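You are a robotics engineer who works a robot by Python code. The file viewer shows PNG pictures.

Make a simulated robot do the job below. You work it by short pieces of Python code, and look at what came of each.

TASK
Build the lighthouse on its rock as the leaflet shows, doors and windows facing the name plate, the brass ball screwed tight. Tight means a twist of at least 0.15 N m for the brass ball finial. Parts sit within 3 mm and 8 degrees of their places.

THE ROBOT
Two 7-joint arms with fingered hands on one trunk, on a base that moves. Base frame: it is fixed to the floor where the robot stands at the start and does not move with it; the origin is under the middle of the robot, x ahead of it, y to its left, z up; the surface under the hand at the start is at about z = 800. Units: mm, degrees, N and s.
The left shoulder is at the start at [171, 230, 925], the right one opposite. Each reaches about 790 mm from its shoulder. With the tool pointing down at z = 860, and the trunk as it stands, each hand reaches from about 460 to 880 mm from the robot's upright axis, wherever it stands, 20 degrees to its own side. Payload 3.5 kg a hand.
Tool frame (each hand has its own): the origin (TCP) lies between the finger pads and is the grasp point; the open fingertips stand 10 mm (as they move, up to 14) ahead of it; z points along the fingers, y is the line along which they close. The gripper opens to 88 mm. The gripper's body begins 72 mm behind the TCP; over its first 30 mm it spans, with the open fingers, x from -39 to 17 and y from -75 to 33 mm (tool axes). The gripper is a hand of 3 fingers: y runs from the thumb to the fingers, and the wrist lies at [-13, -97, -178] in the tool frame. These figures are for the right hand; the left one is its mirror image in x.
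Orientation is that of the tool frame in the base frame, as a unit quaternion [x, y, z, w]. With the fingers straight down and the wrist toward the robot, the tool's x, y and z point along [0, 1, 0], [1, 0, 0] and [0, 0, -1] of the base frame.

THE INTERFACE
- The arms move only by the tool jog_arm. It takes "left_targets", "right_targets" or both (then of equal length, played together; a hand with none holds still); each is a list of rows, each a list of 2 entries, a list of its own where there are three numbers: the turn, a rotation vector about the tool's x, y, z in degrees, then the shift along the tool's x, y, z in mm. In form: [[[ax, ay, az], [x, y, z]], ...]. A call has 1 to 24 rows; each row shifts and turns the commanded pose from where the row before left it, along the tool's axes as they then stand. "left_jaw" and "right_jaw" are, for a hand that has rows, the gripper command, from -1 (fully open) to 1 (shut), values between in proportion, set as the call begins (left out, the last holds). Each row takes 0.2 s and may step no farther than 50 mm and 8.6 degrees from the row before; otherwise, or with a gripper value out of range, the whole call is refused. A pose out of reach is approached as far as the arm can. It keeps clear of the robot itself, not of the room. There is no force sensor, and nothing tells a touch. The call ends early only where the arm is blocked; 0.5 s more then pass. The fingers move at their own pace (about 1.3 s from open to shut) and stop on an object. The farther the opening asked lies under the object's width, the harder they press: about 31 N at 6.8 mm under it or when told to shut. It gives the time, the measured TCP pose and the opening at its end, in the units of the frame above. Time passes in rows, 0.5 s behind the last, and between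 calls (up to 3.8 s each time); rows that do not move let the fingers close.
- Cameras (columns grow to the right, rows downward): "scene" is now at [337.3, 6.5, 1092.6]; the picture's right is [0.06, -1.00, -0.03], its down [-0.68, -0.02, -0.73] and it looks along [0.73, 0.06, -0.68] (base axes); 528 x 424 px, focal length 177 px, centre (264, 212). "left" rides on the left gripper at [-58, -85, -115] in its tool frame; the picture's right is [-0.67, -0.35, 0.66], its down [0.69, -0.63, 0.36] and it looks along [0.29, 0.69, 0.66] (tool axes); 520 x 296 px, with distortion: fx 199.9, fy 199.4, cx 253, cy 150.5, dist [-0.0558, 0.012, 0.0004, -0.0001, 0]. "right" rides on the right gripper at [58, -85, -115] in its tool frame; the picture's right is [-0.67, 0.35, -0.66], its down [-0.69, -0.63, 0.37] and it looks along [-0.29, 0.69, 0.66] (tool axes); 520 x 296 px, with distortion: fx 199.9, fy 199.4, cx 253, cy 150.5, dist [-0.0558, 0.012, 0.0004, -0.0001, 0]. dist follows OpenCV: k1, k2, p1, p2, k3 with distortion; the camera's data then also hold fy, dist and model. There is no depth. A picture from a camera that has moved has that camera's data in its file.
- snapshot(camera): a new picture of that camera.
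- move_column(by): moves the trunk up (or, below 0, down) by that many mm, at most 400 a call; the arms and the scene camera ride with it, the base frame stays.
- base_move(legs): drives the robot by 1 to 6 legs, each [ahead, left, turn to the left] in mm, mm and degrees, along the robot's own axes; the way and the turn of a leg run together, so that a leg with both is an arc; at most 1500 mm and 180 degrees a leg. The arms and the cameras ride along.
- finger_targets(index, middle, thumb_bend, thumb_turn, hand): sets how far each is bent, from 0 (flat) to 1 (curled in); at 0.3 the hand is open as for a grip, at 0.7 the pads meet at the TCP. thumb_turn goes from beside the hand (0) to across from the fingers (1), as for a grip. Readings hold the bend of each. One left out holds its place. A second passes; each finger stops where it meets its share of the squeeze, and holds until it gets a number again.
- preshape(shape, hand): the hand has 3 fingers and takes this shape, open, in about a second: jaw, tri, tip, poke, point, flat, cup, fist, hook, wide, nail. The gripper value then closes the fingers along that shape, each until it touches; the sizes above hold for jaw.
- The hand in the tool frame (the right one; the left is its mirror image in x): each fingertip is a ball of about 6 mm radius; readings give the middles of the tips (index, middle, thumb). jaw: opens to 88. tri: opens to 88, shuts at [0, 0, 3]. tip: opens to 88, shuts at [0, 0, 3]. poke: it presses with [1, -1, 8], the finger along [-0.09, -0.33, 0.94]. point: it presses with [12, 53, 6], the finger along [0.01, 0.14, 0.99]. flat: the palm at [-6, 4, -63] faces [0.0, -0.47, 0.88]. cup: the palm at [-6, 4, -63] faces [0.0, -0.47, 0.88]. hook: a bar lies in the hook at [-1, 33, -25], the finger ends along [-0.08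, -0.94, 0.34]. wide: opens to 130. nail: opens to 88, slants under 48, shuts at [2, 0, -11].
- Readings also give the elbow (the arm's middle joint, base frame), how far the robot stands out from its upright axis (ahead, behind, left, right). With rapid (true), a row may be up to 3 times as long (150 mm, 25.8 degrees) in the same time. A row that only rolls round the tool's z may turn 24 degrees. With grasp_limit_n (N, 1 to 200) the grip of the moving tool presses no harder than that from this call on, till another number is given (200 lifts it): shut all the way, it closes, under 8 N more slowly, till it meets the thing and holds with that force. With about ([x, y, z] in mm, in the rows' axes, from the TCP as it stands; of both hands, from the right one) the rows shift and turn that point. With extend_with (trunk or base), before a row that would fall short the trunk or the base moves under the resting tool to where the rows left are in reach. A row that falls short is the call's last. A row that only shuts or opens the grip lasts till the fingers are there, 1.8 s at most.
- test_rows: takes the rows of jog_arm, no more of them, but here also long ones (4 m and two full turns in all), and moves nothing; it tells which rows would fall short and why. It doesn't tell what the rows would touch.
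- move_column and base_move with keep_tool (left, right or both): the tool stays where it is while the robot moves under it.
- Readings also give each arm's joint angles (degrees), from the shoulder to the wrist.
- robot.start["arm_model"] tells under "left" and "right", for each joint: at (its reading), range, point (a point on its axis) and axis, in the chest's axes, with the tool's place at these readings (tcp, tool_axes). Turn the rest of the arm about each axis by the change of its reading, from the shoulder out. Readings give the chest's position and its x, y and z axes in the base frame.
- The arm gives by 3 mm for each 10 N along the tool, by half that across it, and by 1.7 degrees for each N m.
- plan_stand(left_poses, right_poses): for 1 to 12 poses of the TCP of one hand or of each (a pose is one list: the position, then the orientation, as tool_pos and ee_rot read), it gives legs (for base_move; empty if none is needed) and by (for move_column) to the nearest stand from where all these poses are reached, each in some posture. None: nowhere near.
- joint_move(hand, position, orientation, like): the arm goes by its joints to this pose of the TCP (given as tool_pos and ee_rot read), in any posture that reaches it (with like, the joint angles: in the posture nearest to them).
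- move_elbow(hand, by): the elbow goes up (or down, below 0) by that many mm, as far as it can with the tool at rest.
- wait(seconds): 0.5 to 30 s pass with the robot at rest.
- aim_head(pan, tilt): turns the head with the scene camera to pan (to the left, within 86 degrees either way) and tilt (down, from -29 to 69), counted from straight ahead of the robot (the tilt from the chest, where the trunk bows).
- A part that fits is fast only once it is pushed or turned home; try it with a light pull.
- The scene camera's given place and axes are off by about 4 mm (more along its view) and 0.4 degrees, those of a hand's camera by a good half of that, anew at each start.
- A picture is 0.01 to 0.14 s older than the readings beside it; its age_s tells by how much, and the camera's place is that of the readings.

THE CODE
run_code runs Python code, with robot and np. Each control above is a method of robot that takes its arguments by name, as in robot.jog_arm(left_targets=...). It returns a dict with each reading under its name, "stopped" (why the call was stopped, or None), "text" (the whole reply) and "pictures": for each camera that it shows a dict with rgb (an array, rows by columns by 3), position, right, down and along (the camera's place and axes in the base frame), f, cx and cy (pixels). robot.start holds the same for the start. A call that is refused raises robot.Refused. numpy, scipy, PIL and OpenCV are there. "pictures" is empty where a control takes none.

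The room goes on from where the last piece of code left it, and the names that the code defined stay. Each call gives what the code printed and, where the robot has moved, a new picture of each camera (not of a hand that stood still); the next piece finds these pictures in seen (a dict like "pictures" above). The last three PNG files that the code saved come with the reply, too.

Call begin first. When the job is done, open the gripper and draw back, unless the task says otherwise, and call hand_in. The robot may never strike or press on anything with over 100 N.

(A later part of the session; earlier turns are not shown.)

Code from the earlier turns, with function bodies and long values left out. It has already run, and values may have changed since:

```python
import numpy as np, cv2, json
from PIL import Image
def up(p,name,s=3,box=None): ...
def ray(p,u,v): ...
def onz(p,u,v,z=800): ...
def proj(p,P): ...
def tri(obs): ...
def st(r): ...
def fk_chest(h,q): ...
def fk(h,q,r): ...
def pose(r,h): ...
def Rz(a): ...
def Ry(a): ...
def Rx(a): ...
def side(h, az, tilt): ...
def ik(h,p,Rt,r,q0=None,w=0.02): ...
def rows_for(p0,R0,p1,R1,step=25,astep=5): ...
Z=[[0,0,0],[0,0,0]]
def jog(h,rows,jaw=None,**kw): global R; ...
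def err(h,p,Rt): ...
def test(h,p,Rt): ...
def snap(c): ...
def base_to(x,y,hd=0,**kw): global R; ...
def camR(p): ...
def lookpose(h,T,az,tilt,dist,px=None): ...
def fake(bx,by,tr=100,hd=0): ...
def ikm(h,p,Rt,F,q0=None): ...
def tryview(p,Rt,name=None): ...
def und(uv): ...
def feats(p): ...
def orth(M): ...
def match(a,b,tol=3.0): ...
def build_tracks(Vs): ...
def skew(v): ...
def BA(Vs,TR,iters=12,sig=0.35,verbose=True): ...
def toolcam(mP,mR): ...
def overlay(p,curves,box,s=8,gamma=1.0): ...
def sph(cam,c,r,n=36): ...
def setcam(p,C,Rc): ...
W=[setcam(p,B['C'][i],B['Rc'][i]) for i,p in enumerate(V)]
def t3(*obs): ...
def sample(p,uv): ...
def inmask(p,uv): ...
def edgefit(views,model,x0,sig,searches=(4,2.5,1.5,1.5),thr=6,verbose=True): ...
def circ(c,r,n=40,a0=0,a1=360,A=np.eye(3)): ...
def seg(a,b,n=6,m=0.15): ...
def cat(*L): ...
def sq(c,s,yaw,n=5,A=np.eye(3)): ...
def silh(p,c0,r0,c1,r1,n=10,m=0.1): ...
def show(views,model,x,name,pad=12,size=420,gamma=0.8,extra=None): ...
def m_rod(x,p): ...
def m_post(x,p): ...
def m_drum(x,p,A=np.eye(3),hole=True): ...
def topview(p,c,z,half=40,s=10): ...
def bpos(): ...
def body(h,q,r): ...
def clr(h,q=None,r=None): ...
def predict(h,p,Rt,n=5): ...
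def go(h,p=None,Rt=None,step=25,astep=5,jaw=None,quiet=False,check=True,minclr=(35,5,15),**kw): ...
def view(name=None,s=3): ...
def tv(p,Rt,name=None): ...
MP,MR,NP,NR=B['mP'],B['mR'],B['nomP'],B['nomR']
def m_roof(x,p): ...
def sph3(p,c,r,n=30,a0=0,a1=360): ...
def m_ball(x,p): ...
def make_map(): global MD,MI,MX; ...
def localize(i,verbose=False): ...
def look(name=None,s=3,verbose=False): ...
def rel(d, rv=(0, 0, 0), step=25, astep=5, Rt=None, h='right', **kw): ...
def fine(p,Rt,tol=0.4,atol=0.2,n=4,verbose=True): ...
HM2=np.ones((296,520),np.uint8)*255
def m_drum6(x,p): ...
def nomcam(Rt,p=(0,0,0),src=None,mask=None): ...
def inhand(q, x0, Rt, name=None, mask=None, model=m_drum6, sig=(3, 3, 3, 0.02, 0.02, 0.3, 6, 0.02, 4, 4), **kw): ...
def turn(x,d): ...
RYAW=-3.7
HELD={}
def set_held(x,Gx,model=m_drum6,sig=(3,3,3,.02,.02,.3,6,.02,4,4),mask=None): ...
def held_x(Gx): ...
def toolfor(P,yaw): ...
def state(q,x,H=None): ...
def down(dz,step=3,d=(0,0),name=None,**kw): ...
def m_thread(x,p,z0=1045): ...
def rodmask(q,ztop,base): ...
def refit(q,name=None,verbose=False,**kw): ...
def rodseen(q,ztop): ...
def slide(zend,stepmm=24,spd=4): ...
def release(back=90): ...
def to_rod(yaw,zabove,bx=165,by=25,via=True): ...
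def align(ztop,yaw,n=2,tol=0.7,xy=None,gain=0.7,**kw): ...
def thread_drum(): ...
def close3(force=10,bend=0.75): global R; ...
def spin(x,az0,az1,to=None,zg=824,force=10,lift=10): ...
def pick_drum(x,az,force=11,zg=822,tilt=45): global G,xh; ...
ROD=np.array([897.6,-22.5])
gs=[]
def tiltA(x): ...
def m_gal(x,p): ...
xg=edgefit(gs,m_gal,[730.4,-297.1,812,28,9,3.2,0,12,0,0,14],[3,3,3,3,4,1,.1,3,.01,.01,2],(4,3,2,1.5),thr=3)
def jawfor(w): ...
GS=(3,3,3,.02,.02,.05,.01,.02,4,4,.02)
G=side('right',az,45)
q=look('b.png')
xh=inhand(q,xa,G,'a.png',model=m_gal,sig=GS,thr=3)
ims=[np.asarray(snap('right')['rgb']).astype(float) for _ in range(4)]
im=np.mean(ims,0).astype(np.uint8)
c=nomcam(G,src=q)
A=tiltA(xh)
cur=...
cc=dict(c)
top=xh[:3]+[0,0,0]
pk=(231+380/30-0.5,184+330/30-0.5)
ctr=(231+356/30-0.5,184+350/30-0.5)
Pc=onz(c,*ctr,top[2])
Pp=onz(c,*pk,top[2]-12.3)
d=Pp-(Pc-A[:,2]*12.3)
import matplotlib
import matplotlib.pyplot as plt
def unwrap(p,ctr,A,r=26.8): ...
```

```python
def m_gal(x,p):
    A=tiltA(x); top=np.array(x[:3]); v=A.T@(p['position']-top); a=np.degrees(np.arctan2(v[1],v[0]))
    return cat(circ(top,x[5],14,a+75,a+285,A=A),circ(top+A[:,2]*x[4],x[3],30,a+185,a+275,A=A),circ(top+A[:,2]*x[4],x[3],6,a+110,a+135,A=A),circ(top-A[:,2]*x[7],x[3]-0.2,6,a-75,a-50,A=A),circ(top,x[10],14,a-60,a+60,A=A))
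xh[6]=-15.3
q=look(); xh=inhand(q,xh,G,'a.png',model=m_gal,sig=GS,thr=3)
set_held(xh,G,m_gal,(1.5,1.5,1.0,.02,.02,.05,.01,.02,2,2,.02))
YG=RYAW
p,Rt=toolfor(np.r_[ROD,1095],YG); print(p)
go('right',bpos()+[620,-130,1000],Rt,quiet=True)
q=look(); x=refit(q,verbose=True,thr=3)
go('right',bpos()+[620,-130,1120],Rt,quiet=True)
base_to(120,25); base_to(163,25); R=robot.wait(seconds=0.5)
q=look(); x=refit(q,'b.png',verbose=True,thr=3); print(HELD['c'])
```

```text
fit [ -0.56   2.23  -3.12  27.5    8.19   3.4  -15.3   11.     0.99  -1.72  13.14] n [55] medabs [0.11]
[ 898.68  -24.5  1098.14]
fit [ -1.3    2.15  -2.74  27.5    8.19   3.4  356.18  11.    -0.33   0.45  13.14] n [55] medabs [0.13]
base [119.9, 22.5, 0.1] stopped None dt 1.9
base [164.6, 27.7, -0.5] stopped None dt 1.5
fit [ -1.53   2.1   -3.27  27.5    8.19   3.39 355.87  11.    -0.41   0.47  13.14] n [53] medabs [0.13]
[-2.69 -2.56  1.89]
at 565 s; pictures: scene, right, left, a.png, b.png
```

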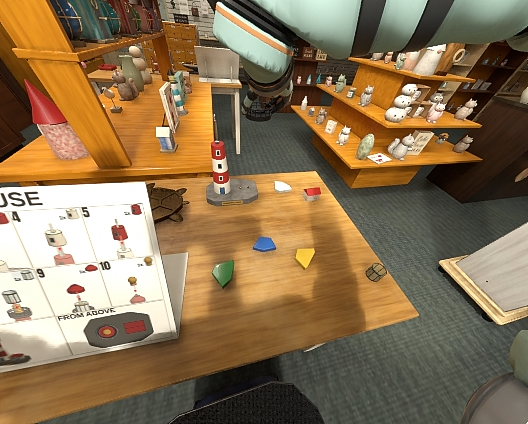

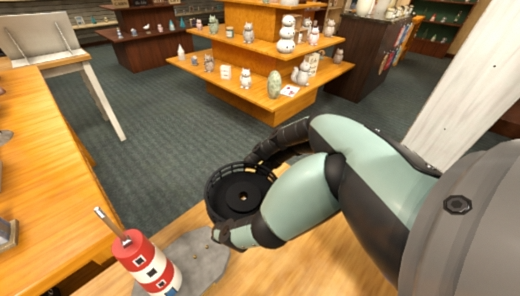

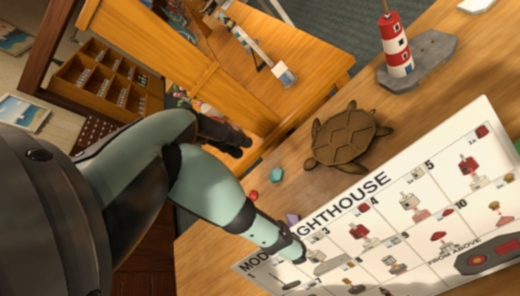

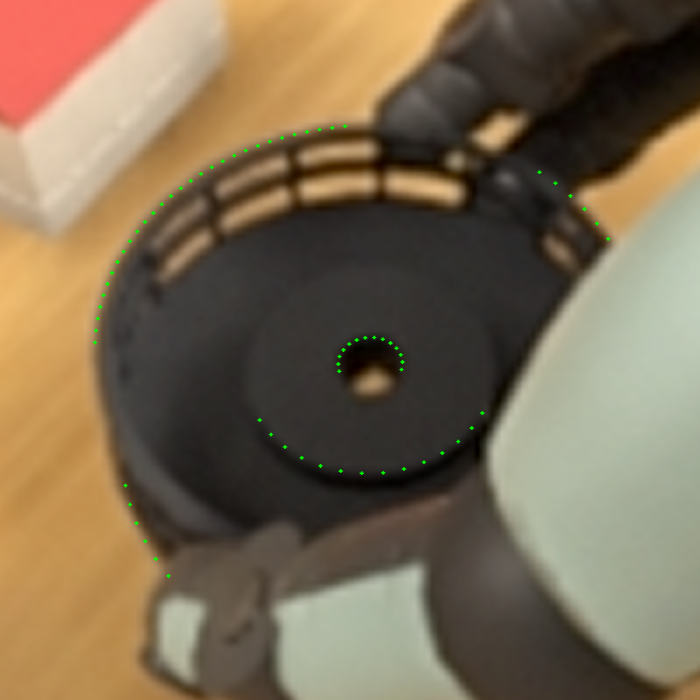

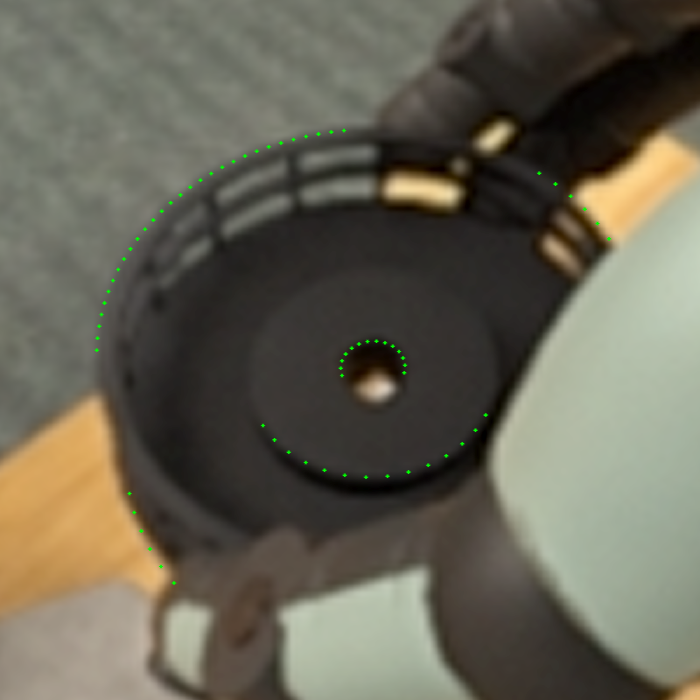

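```python
def m_tower(x,p,top=True):
    c=np.r_[x[:2],0]; v=p['position']-c; a=np.degrees(np.arctan2(v[1],v[0])); zs=x[2]+np.arange(5)*x[3]; rs=x[4]+np.arange(5)*(x[5]-x[4])/4
    L=[circ(c+[0,0,zs[k]],rs[k],14,a-60,a+60) for k in range(4)]+[silh(p,c+[0,0,zs[0]],rs[0],c+[0,0,zs[4]],rs[4],24,0.02)]
    if top: L.append(circ(c+[0,0,zs[4]],rs[4],20,a-150,a+150))
    return cat(*L)
tv_=[W[180],W[-1]]
p,Rt=toolfor(np.r_[ROD,1095],YG)
HM3=HM2.copy(); cv2.circle(HM3,(243,196),44,0,-1)
W[-1]['mask']=HM3
go('right',p+[-70,-60,0],Rt,quiet=True); q=look(); q['mask']=HM3; tv_.append(q)
go('right',p+[-70,-20,-40],Rt,quiet=True); q=look(); q['mask']=HM3; tv_.append(q)
go('right',p+[-50,-60,-70],Rt,quiet=True); q=look(); q['mask']=HM3; tv_.append(q)
xT=edgefit(tv_,m_tower,np.r_[ROD,825.7,41.7,28.9,18.1],[2,2,2,1,1,1]); show(tv_[:4],m_tower,xT,'a.png')
for v in tv_:
    qq=dict(v); qq['mask']=None
    print(edgefit([v],m_tower,xT,[3,3,.01,.01,.01,.01],verbose=False)[:2]-ROD, rodseen(v,1010))
```

```text
fit [897.67 -22.45 825.    42.12  28.2   17.78] n [79, 114, 104, 100, 96] medabs [0.26, 0.33, 0.32, 0.23, 0.37]
[0.12 0.34] [-1.8  0.4]
[0.02 0.08] [ 0.11 -0.1 ]
[0.4  0.11] [ 0.95 -0.36]
[-0.03 -0.34] [-1.45 -0.4 ]
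[-0.14  0.02] [ 1.09 -0.41]
at 568 s; pictures: scene, right, a.png
```

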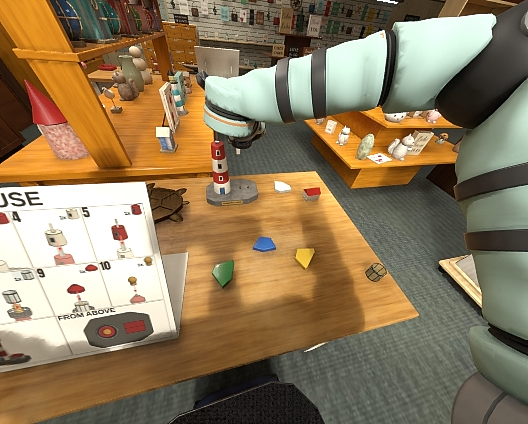

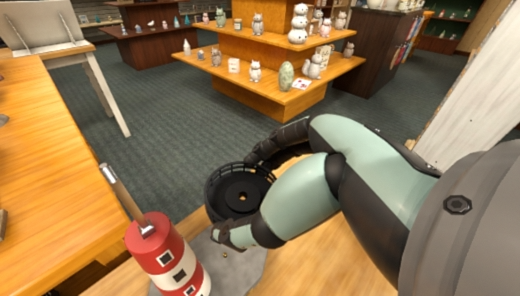

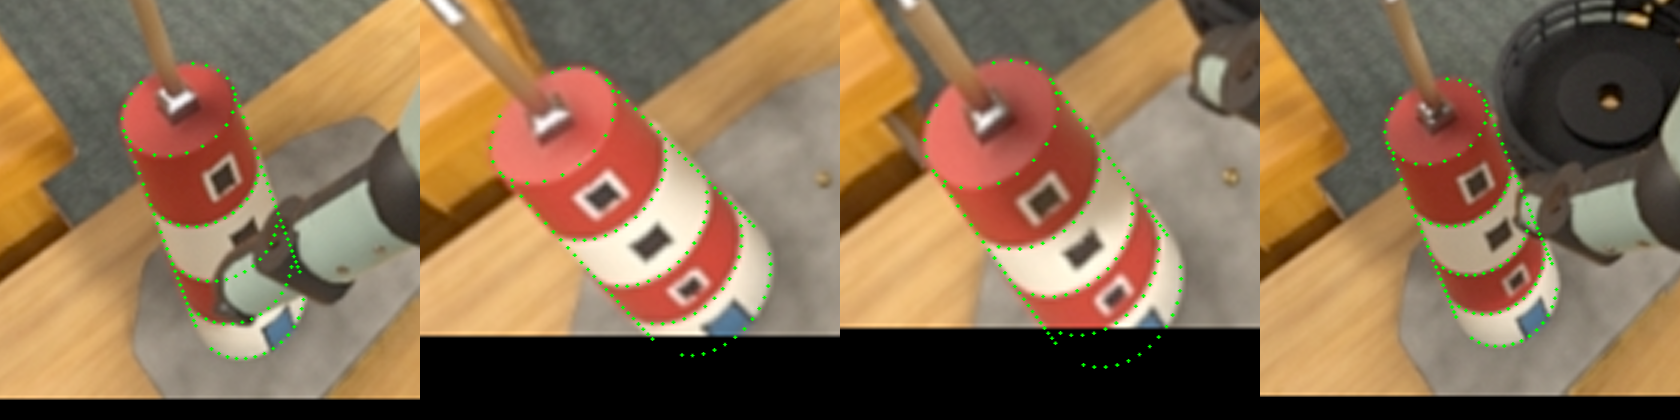

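```python
ROD=np.array([897.65,-22.5]); xT[:2]=ROD
TOPVIS=[True]; PMASK=[HM3]
def towerseen(q):
    qq=dict(q); qq['mask']=PMASK[0]
    return edgefit([qq],lambda x,p:m_tower(x,p,TOPVIS[0]),xT,[1,1,.01,.01,.01,.01],(2,1.5,1),verbose=False)[:2]-ROD
_look=look
def lookT(name=None,s=3,verbose=False):
    q=_look(name,s,verbose); o=towerseen(q); q['tp']=q['tp']-np.r_[o,0]; q['position']=q['position']-np.r_[o,0]; q['toff']=o; return q
look=lookT
p,Rt=toolfor(np.r_[ROD,1096],YG)
go('right',p+[-50,-60,5],Rt,quiet=True); go('right',p,Rt)
q,x=align(1088,YG,n=3,tol=0.6,thr=3); print(q['toff'])
show([q],m_tower,xT,'a.png',size=800); up(snap('scene'),'b.png',8,(170,50,270,170))
```

```text
right at [ 899.9  -23.9 1097.2] err [ 0.73  0.71 -2.06] [0.3, 0.1, 0.1] w 49.0 clr [147.  82. 193.] J [141, 32, -109, 62, -126, 90, -64]
v196 top [0.73 0.77] bot [1.11 1.  ] ztop 1093.5 yaw 356.3 tilt [ 1.17 -1.99] | hand c [-2.26 -2.67  2.11] tcp [ 899.52  -24.13 1096.63]
v197 top [-1.25 -0.91] bot [-1.27 -0.94] ztop 1090.4 yaw 356.4 tilt [-0.15  0.08] | hand c [-2.17 -2.89  1.77] tcp [ 897.87  -25.88 1093.23]
v198 top [0.15 0.52] bot [0.15 0.52] ztop 1087.5 yaw 356.3 tilt [-0.02 -0.04] | hand c [-2.24 -2.72  1.98] tcp [ 899.12  -24.33 1090.46]
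[0.34 0.68]
at 572 s; pictures: scene, right, a.png, b.png
```

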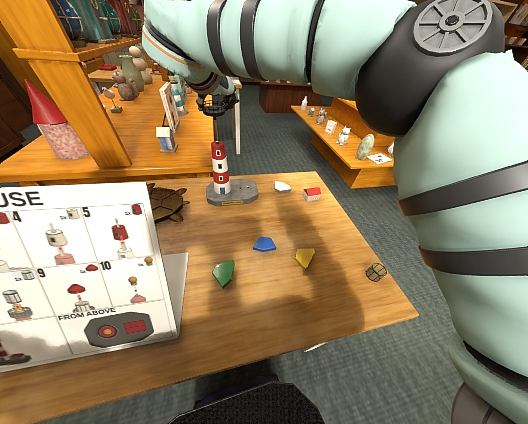

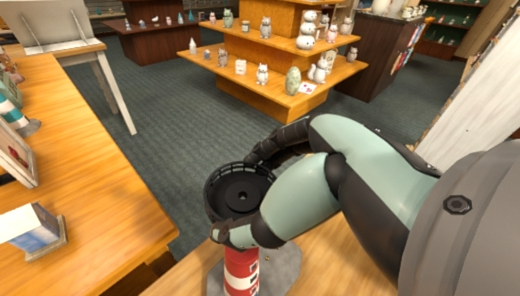

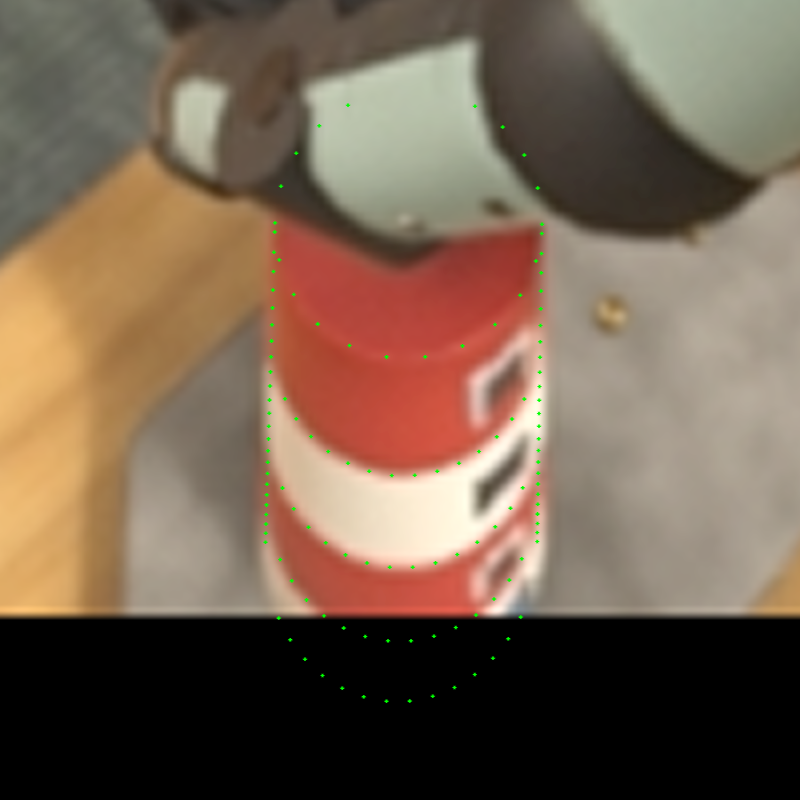

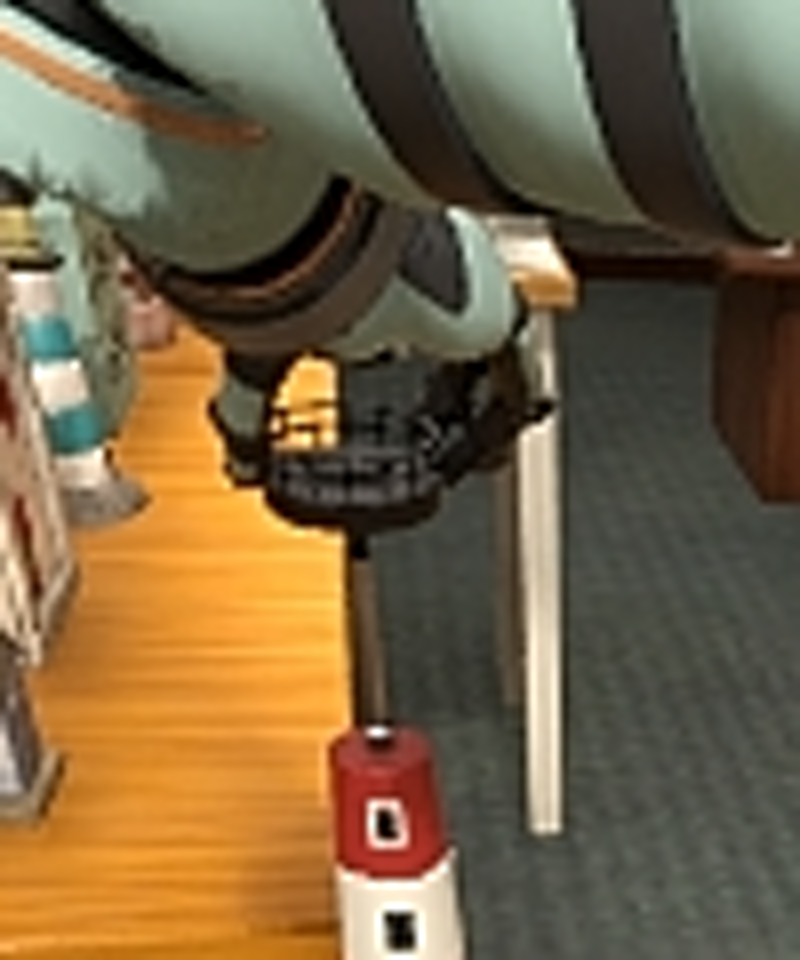

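```python
def crops(qs,name,box=(203,150,283,230),s=5,gamma=0.6):
    ims=[overlay(q,[],box,s,gamma) for q in qs]; k=min(4,len(ims))
    while len(ims)%k: ims.append(0*ims[0])
    Image.fromarray(np.vstack([np.hstack(ims[i:i+k]) for i in range(0,len(ims),k)])).save(name)
qs=[]; c0=HELD['c'].copy()
for dz in (10,4,3,3):
    q,x=down(dz,2,thr=3); qs.append(q); dc=q['tR']@(HELD['c']-c0)
    if dc[2]>1.5: print('pushed up',dc); break
crops(qs,'a.png')
```

```text
v199 top [0.65 0.93] bot [0.68 1.15] ztop 1076.4 yaw 356.3 tilt [ 1.16 -0.13] | hand c [-1.69 -3.    1.77] tcp [ 899.48  -24.3  1078.9 ]
v200 top [-0.1   1.55] bot [-0.1   1.77] ztop 1073.8 yaw 356.4 tilt [1.18 0.01] | hand c [-1.38 -3.15  1.6 ] tcp [ 898.68  -23.86 1075.98]
v201 top [-0.79  1.06] bot [-0.72  1.25] ztop 1070.1 yaw 356.4 tilt [ 1.  -0.4] | hand c [-2.17 -3.19  1.32] tcp [ 898.71  -24.1  1072.55]
v202 top [-0.14  0.95] bot [-0.24  0.94] ztop 1068.1 yaw 356.3 tilt [-0.01  0.53] | hand c [-2.44 -3.06  1.21] tcp [ 899.57  -23.99 1070.64]
at 576 s; pictures: scene, right, a.png
```

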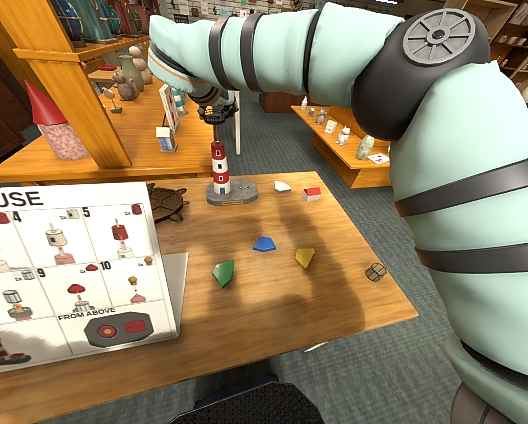

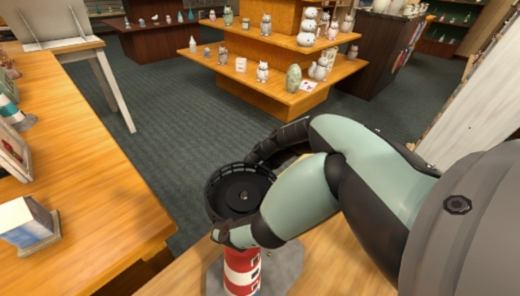

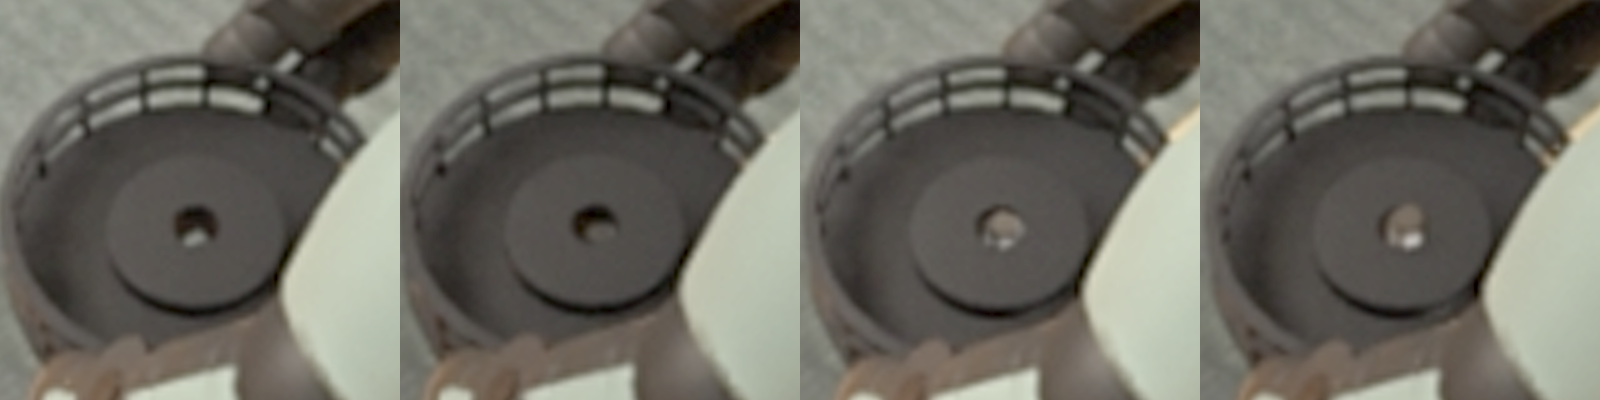

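```python
qs=[]
q,x=down(8,2,d=(-0.2,-0.5),thr=3); qs.append(q)
c0=HELD['c'].copy()
for dz in (22,22,3,3,2.5,2.5):
    q,x=down(dz,4 if dz>5 else 1.5,thr=3); qs.append(q); dc=q['tR']@(HELD['c']-c0)
    if dc[2]>1.5: print('pushed up',dc); break
crops(qs,'a.png',box=(203,130,283,230)); up(snap('scene'),'b.png',10,(180,90,260,170))
```

```text
v203 top [-0.49  0.44] bot [-0.57  0.49] ztop 1059.2 yaw 356.4 tilt [0.28 0.39] | hand c [-2.08 -3.46  0.81] tcp [ 899.37  -24.87 1061.21]
v204 top [-0.57 -0.01] bot [-0.48  0.16] ztop 1038.3 yaw 356.4 tilt [ 0.88 -0.47] | hand c [-2.16 -3.46  0.94] tcp [ 899.26  -25.33 1040.44]
v205 top [-0.75  0.77] bot [-0.64  0.89] ztop 1016.7 yaw 356.3 tilt [ 0.66 -0.56] | hand c [-2.18 -3.33  1.12] tcp [ 898.93  -24.48 1018.99]
v206 top [-0.67  0.79] bot [-0.55  0.88] ztop 1013.4 yaw 356.4 tilt [ 0.45 -0.6 ] | hand c [-2.22 -3.25  1.27] tcp [ 898.93  -24.4  1015.84]
v207 top [-0.41  0.3 ] bot [-0.33  0.41] ztop 1009.9 yaw 356.4 tilt [ 0.53 -0.42] | hand c [-2.22 -3.1   1.51] tcp [ 898.98  -24.8  1012.58]
v208 top [-0.21  0.74] bot [-0.2   0.85] ztop 1008.2 yaw 356.4 tilt [ 0.61 -0.03] | hand c [-2.28 -3.07  1.51] tcp [ 899.21  -24.32 1010.93]
v209 top [-0.51  0.32] bot [-0.61  0.48] ztop 1007.9 yaw 356.4 tilt [0.83 0.48] | hand c [-1.6  -3.19  1.02] tcp [ 898.78  -24.93 1009.72]
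at 583 s; pictures: scene, right, a.png, b.png
```

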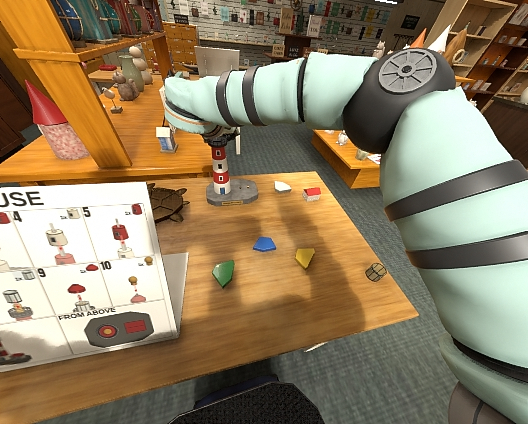

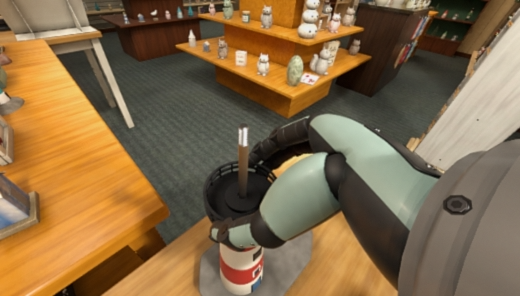

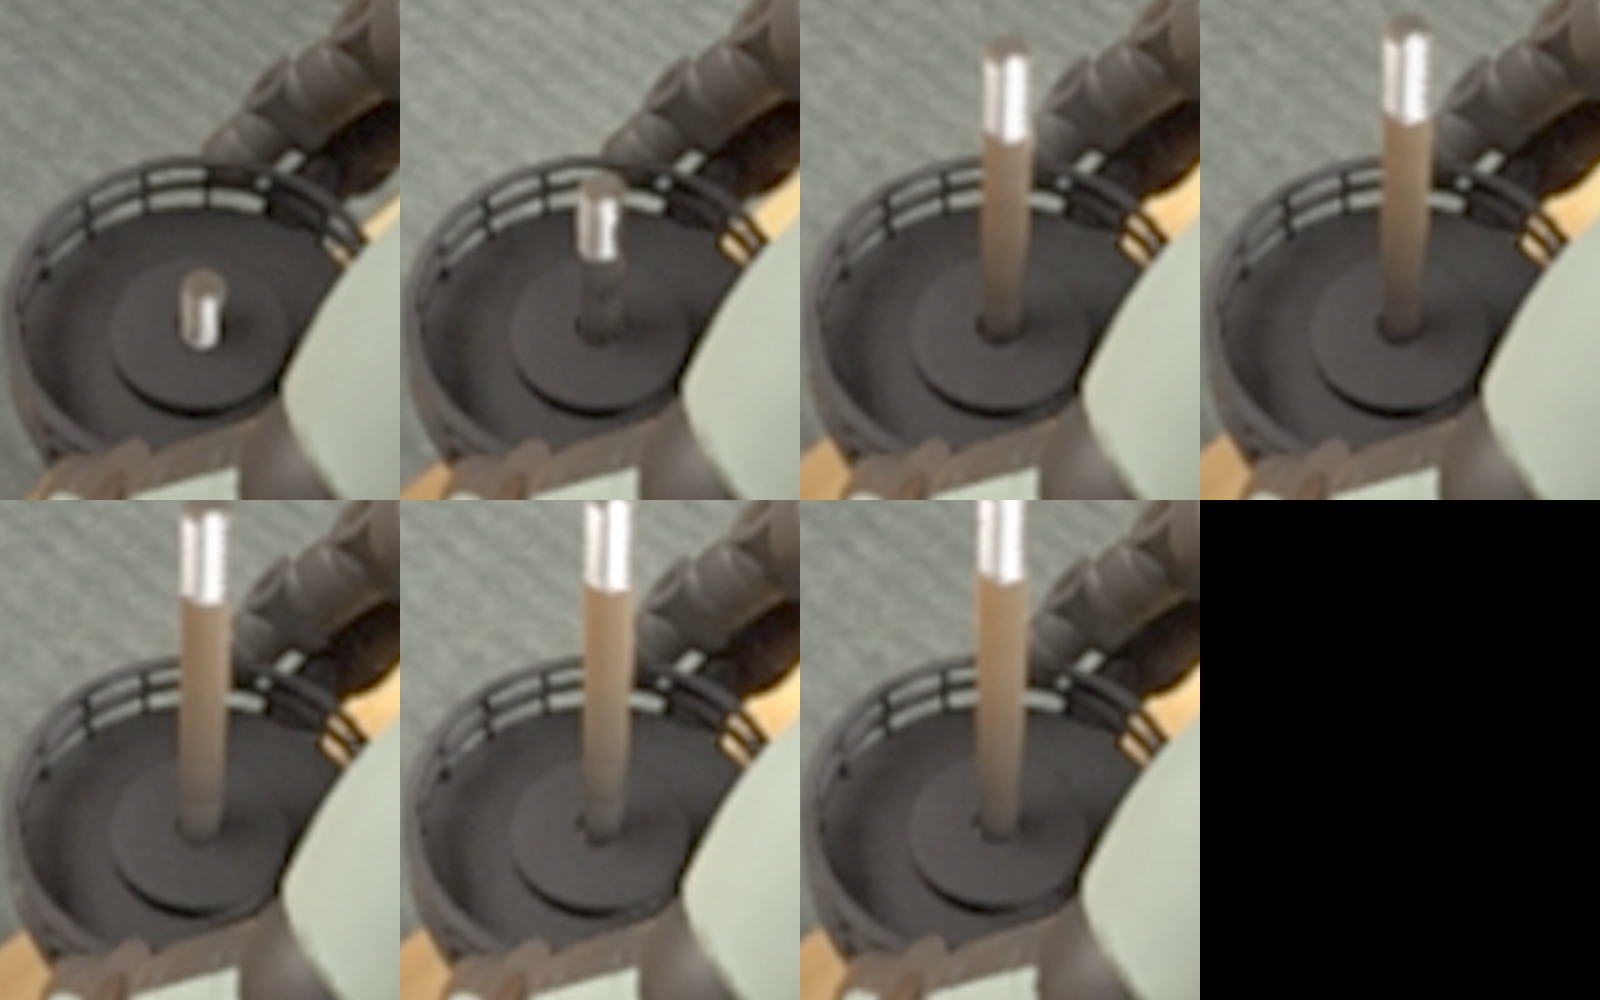

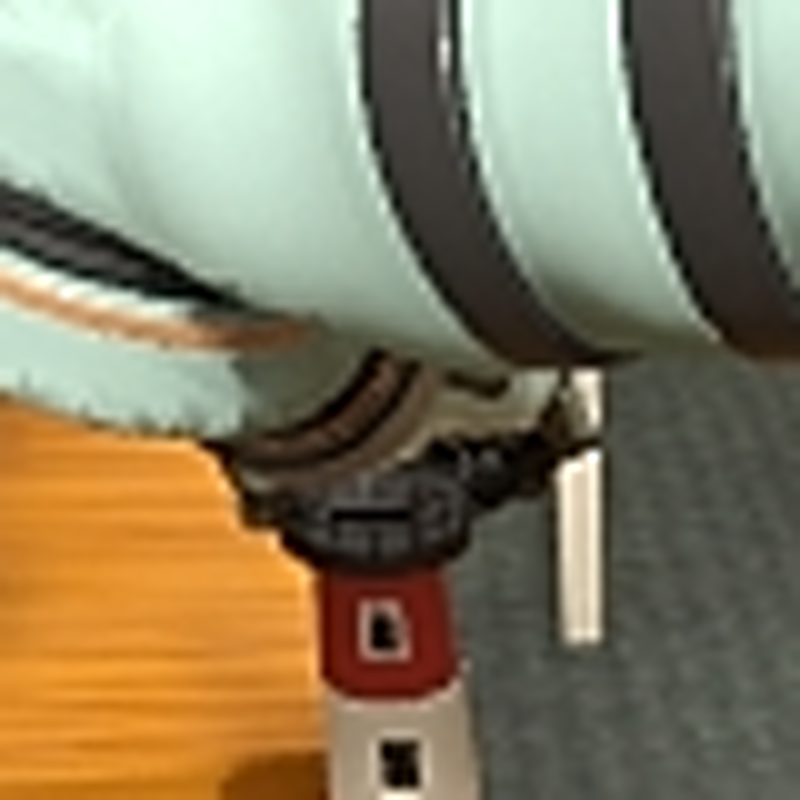

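```python
release(70)
look=_look
q=look()
Rs=side('right',35,10)
print(test('right',[800,-70,960],Rs),predict('right',[800,-70,960],Rs))
go('right',[810,-80,1010],side('right',30,30))
qa=look('a.png')
```

```text
w 82.2 [[6.1, 49.4, 1.5], [-10.3, 49.3, 4.1], [0.2, -50.3, 0.5]]
right hand would fall short: row 5, 6 (row 5: joint 3, 5 at its end (1 is at the shoulder); short by 9.0 mm and 3.0 degrees; another posture of the arm reaches the last pose; with extend_with the robot looks for a place from which the rows are in reach)
right fingertips at the last pose, as now bent (base frame): [[831.0, -108.0, 965.0], [830.0, -109.0, 949.0], [773.0, -27.0, 959.0]] [ 91. 102. 143.]
right at [ 809.6  -80.7 1007.8] err [-0.4 -0.7 -2.2] [-0.4, 0.1, -0.5] w 81.7 clr [124. 159. 192.] J [139, 55, -116, 115, -160, 86, -19]
at 590 s; pictures: scene, right, a.png
```

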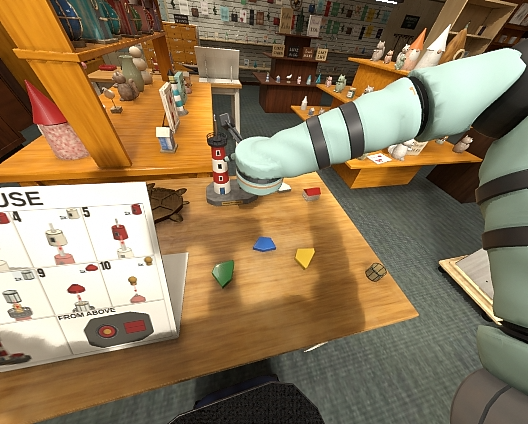

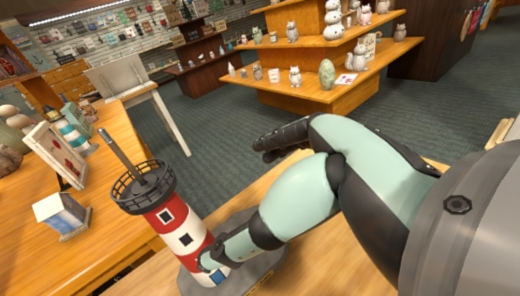

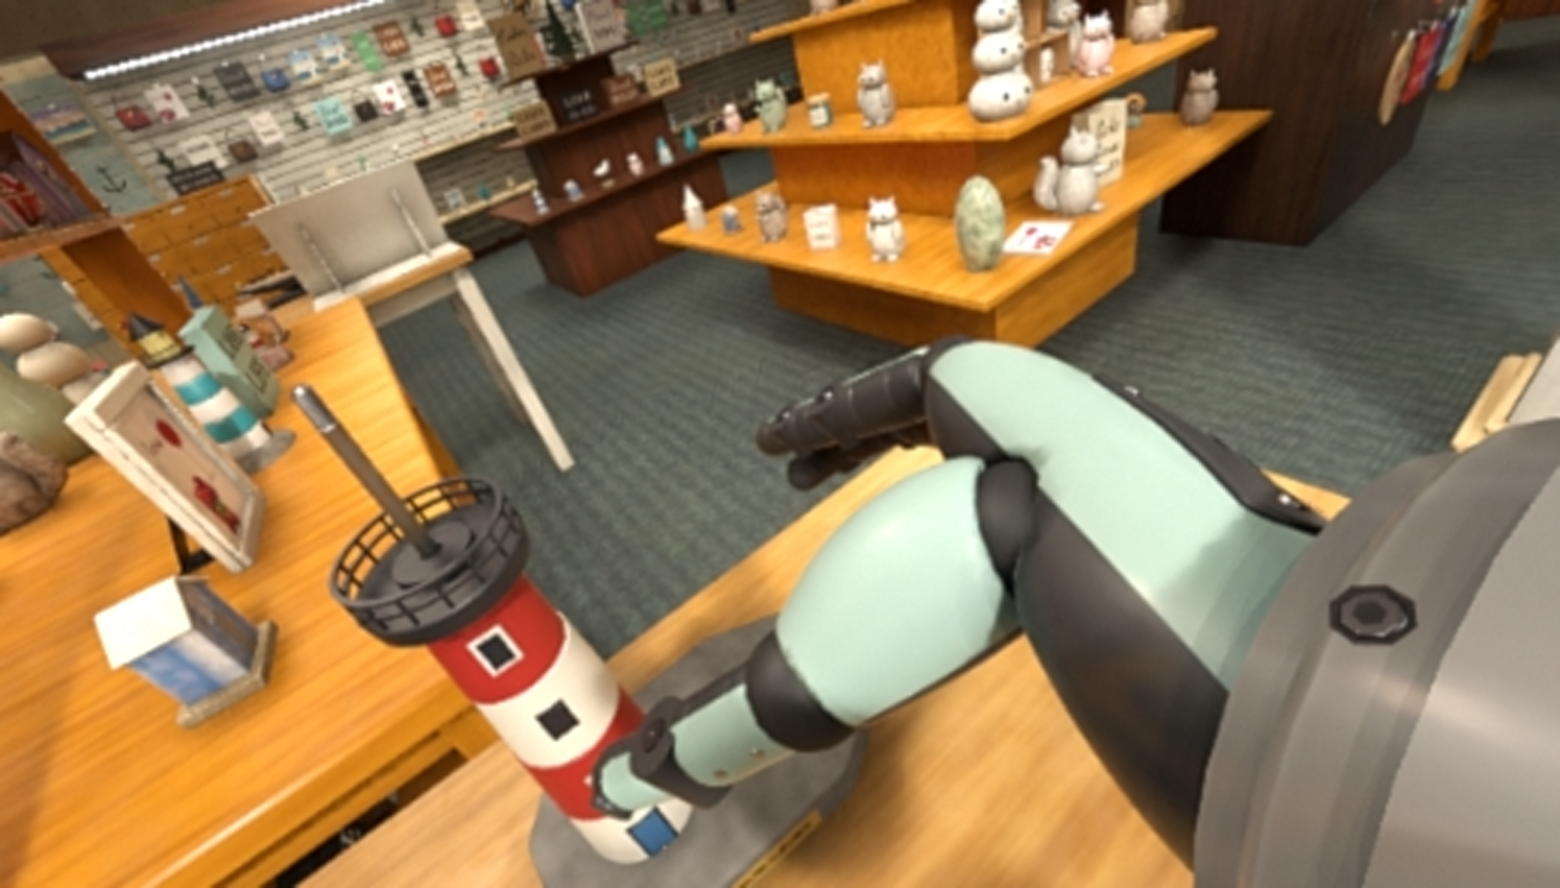

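```python
def levelpose(zc,az,tilt,caz,dist):
    Rt=side('right',az,tilt); C=np.r_[ROD,zc]-dist*(Rz(caz)@[1,0,0]); p=C-Rt@MP
    return p,Rt,proj(nomcam(Rt,p,src=W[-1]),np.r_[ROD,zc])[0]
for a in [(60,90,-35,170),(90,90,-10,170),(90,90,0,170),(100,90,10,170),(110,90,20,170),(45,30,-20,170),(30,35,-30,170),(70,35,10,170),(70,35,-10,170)]:
    p,Rt,uv=levelpose(992,*a); qq,e,m=ikm('right',p,Rt,R); print(a,p,uv,round(e,1),round(m),clr('right',qq))
```

```text
(60, 90, -35, 170) [800.11 -15.2  879.54] [361.04  -1.45] 0.0 25 [ 56.  85. 135.]
(90, 90, -10, 170) [811.46 -50.25 879.54] [373.02  18.94] 0.0 28 [103.  78. 135.]
(90, 90, 0, 170) [808.88 -79.77 879.54] [348.37 -22.7 ] 0.0 29 [124.  93. 135.]
(100, 90, 10, 170) [820.17 -94.31 879.54] [348.37 -22.7 ] 0.0 33 [153.  93. 135.]
(110, 90, 20, 170) [ 833.82 -106.68  879.54] [348.37 -22.7 ] 0.0 19 [184.  93. 135.]
(45, 30, -20, 170) [843.96  26.82 886.17] [236.82  10.42] 0.1 0 [90. 92. 84.]
(30, 35, -30, 170) [842.37  21.79 880.58] [213.53   4.7 ] 0.0 14 [ 51. 101.  88.]
(70, 35, 10, 170) [826.84 -24.1  880.58] [213.53   4.7 ] 0.0 2 [163. 101.  88.]
(70, 35, -10, 170) [826.84  34.94 880.58] [299.75 -13.43] 4.5 0 [116.  80.  90.]
at 590 s; pictures: none, as the robot has not moved
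```

```python
p,Rt,uv=levelpose(992,100,90,-10,200); print(p,uv,np.linalg.norm((p+Rt@[0,62,0])[:2]-ROD))
go('right',[760,-80,1000],side('right',60,75),quiet=True)
go('right',[770,-60,940],Rt,quiet=True)
go('right',p,Rt)
qb=look('a.png')
uv=proj(qb,np.r_[ROD,1000])[0]
Image.fromarray(overlay(qb,[],(uv[0]-45,uv[1]-40,uv[0]+45,uv[1]+50),10,0.6)).save('b.png')
def m_gal2(x,p):
    A=tiltA(x); top=np.array(x[:3]); v=A.T@(p['position']-top); a=np.degrees(np.arctan2(v[1],v[0]))
    return cat(circ(top+A[:,2]*x[4],x[3],30,a+85,a+275,A=A),circ(top-A[:,2]*x[7],x[3]-0.2,16,a-70,a+70,A=A),circ(top,x[10],10,a-60,a+60,A=A))
xx=edgefit([qa],m_gal2,np.r_[ROD,1007,xg[3:]],[.3,.3,4,.02,.02,.05,.01,.02,2,2,.02],thr=3); print(edgefit([qa],lambda x,p:m_tower(x,p,False),xT,[.3,.3,1,.01,.01,.01]))
```

```text
[790.63 -30.06 879.54] [395.6   58.35] 46.07313688928445
right at [790.3 -28.6 881. ] err [-0.33  1.46  1.46] [-0.0, 0.2, 0.1] w 81.7 clr [ 81.  98. 140.] J [131, 46, -115, 95, -116, 52, -117]
fit [ 898.78  -22.6  1004.75   27.49    8.2     3.24   -0.     11.     -0.17   -1.5    13.14] n [56] medabs [0.26]
fit [897.07 -22.76 826.38  42.12  28.2   17.78] n [67] medabs [0.25]
[897.07 -22.76 826.38  42.12  28.2   17.78]
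at 601 s; pictures: scene, right, a.png, b.png
```

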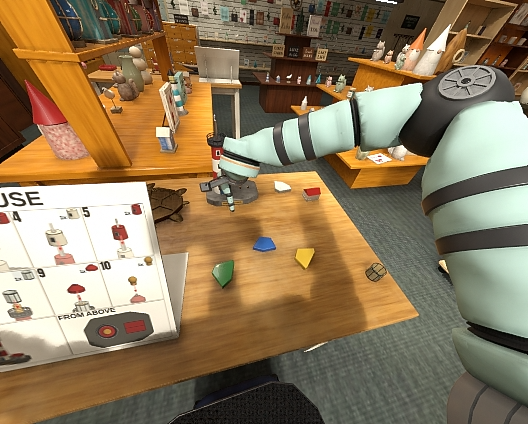

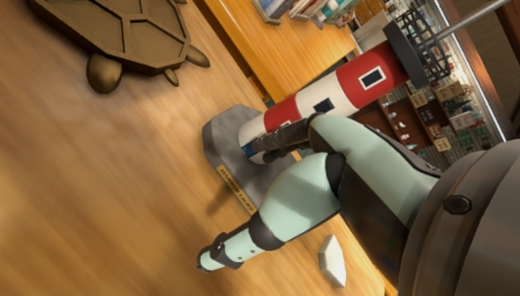

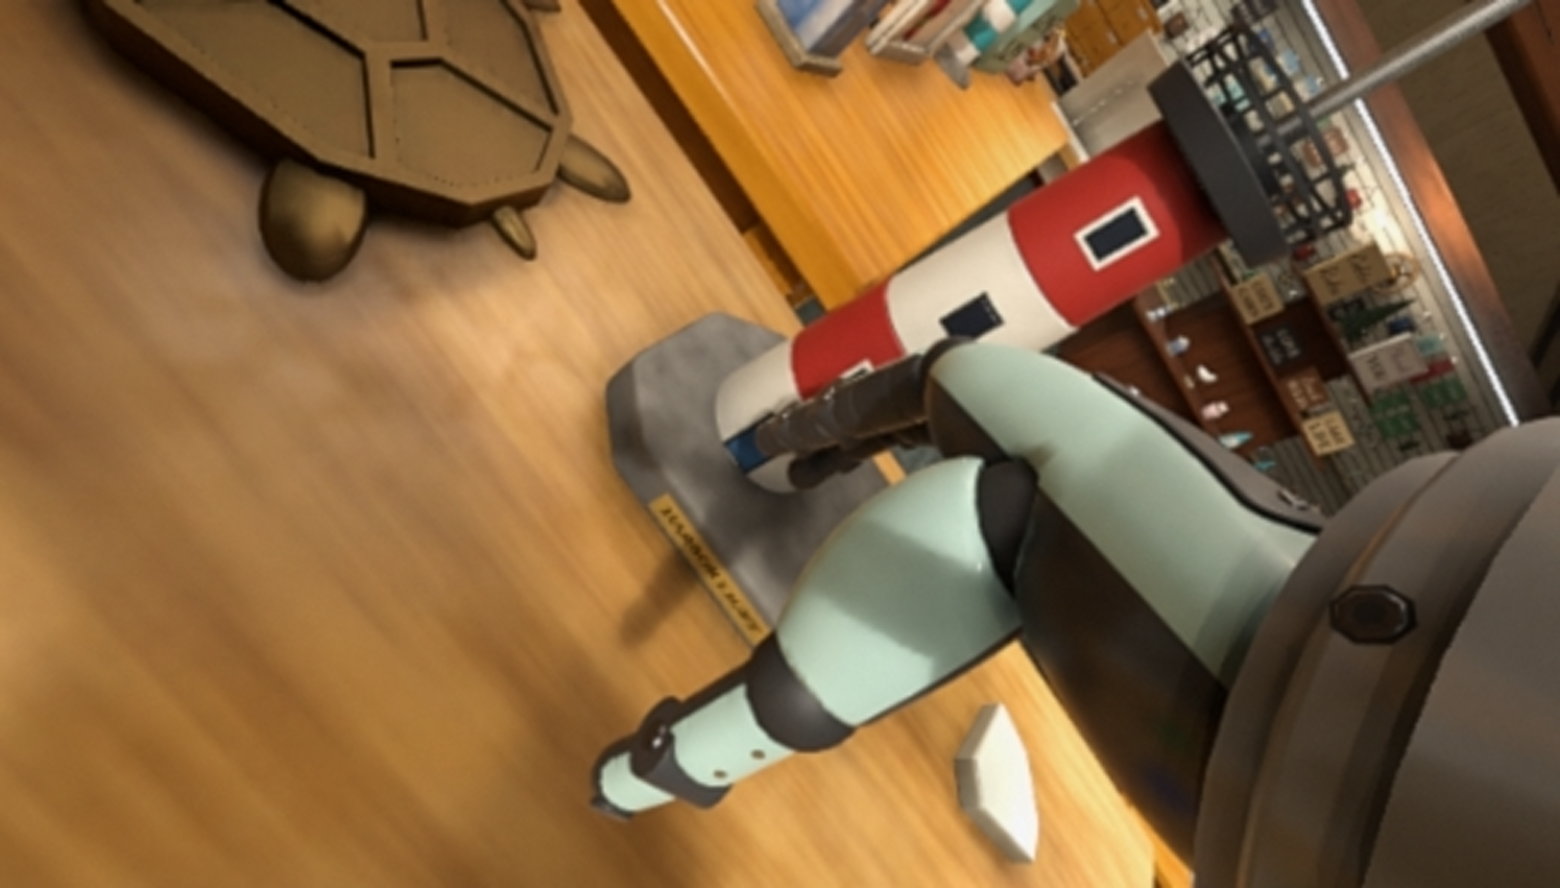

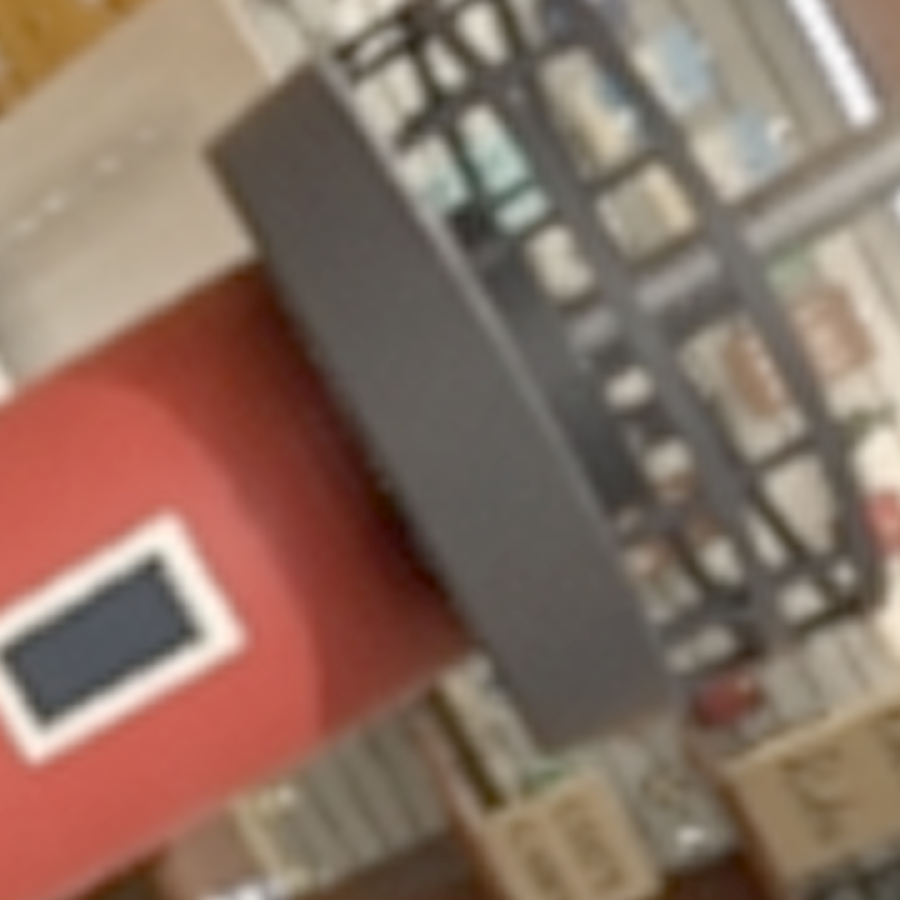

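```python
for bx,by in ((50,900),(0,850),(80,950)):
    F=fake(bx,by)
    for az in (-60,-45,-30):
        qq,e,m=ikm('right',np.array([549,580,823.]),side('right',az,45),F); print(bx,by,az,round(e,1),round(m),clr('right',qq,F))
go('right',[760,-80,960],side('right',70,85),quiet=True)
go('right',bpos()+[560,-170,1050],side('right',30,55),quiet=True)
go('right',bpos()+[540,-200,1180],side('right',15,50))
base_to(50,25); base_to(50,900); R=robot.wait(seconds=0.5); robot.aim_head(pan=-30,tilt=30)
```

```text
50 900 -60 0.0 24 [ 76. 670.  45.]
50 900 -45 0.0 22 [ 71. 675.  45.]
50 900 -30 0.0 16 [ 63. 677.  45.]
0 850 -60 0.0 24 [ 76. 696.  45.]
0 850 -45 0.0 23 [ 71. 692.  45.]
0 850 -30 0.0 21 [ 63. 692.  45.]
80 950 -60 0.0 23 [ 76. 675.  45.]
80 950 -45 0.0 18 [ 71. 679.  45.]
80 950 -30 0.0 8 [ 63. 681.  45.]
right at [ 704.1 -172.5 1178.5] err [-0.2 -0.2 -1.5] [0.2, 0.2, 0.2] w 81.7 clr [261. 317. 197.] J [162, 70, -105, 109, -135, 121, -74]
base [52.0, 20.1, -0.1] stopped None dt 1.9
base [49.9, 906.7, -0.9] stopped None dt 4.8
at 620 s; pictures: scene, right, left
```

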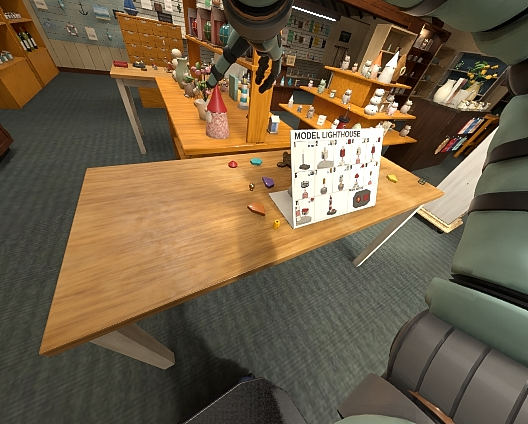

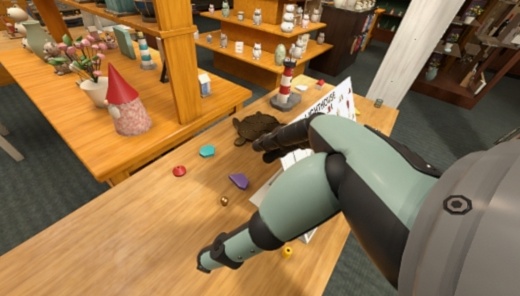

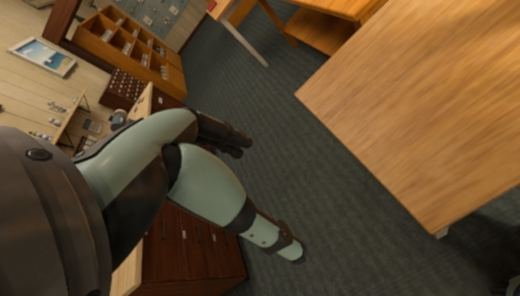

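```python
jog('right',[Z,Z],jaw=jawfor(44),grasp_limit_n=200); print(R['right_gripper_width'],R['right_fingertips'])
ls=[]
go('right',[560,720,1000],side('right',-20,45))
go('right',[520,660,870],side('right',-20,45)); ls.append(look('a.png'))
go('right',[520,640,850],side('right',-55,45)); ls.append(look('b.png'))
go('right',[560,640,870],side('right',-45,70)); ls.append(look())
ims=[overlay(q,[],tuple(np.r_[proj(q,[549,580,816])[0]-30,proj(q,[549,580,816])[0]+30].round()),9,0.9) for q in ls]
Image.fromarray(np.hstack([i[:530,:530] for i in ims])).save('c.png')
```

```text
43.4 [[4.9, 27.2, 3.2], [-10.6, 27.7, 2.9], [-0.3, -28.3, 2.1]]
right at [560.  720.9 997.8] err [ 0.   0.9 -2.2] [-0.3, 0.1, 0.0] w 43.7 clr [231. 772. 191.] J [147, 49, -113, 118, -137, 137, -24]
right at [519.9 661.8 870.6] err [-0.1  1.8  0.6] [0.3, -0.3, -0.2] w 43.7 clr [157. 713.  95.] J [130, 51, -120, 133, -147, 129, 2]
right at [520.7 640.2 850.7] err [0.7 0.2 0.7] [-0.1, 0.4, -0.1] w 43.7 clr [144. 703.  76.] J [122, 48, -116, 111, -132, 138, 6]
right at [558.3 639.7 869.9] err [-1.7 -0.3 -0.1] [-0.0, -0.1, -0.3] w 43.7 clr [116. 690. 119.] J [125, 57, -114, 103, -122, 129, -23]
at 631 s; pictures: scene, right, a.png, b.png, c.png
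```

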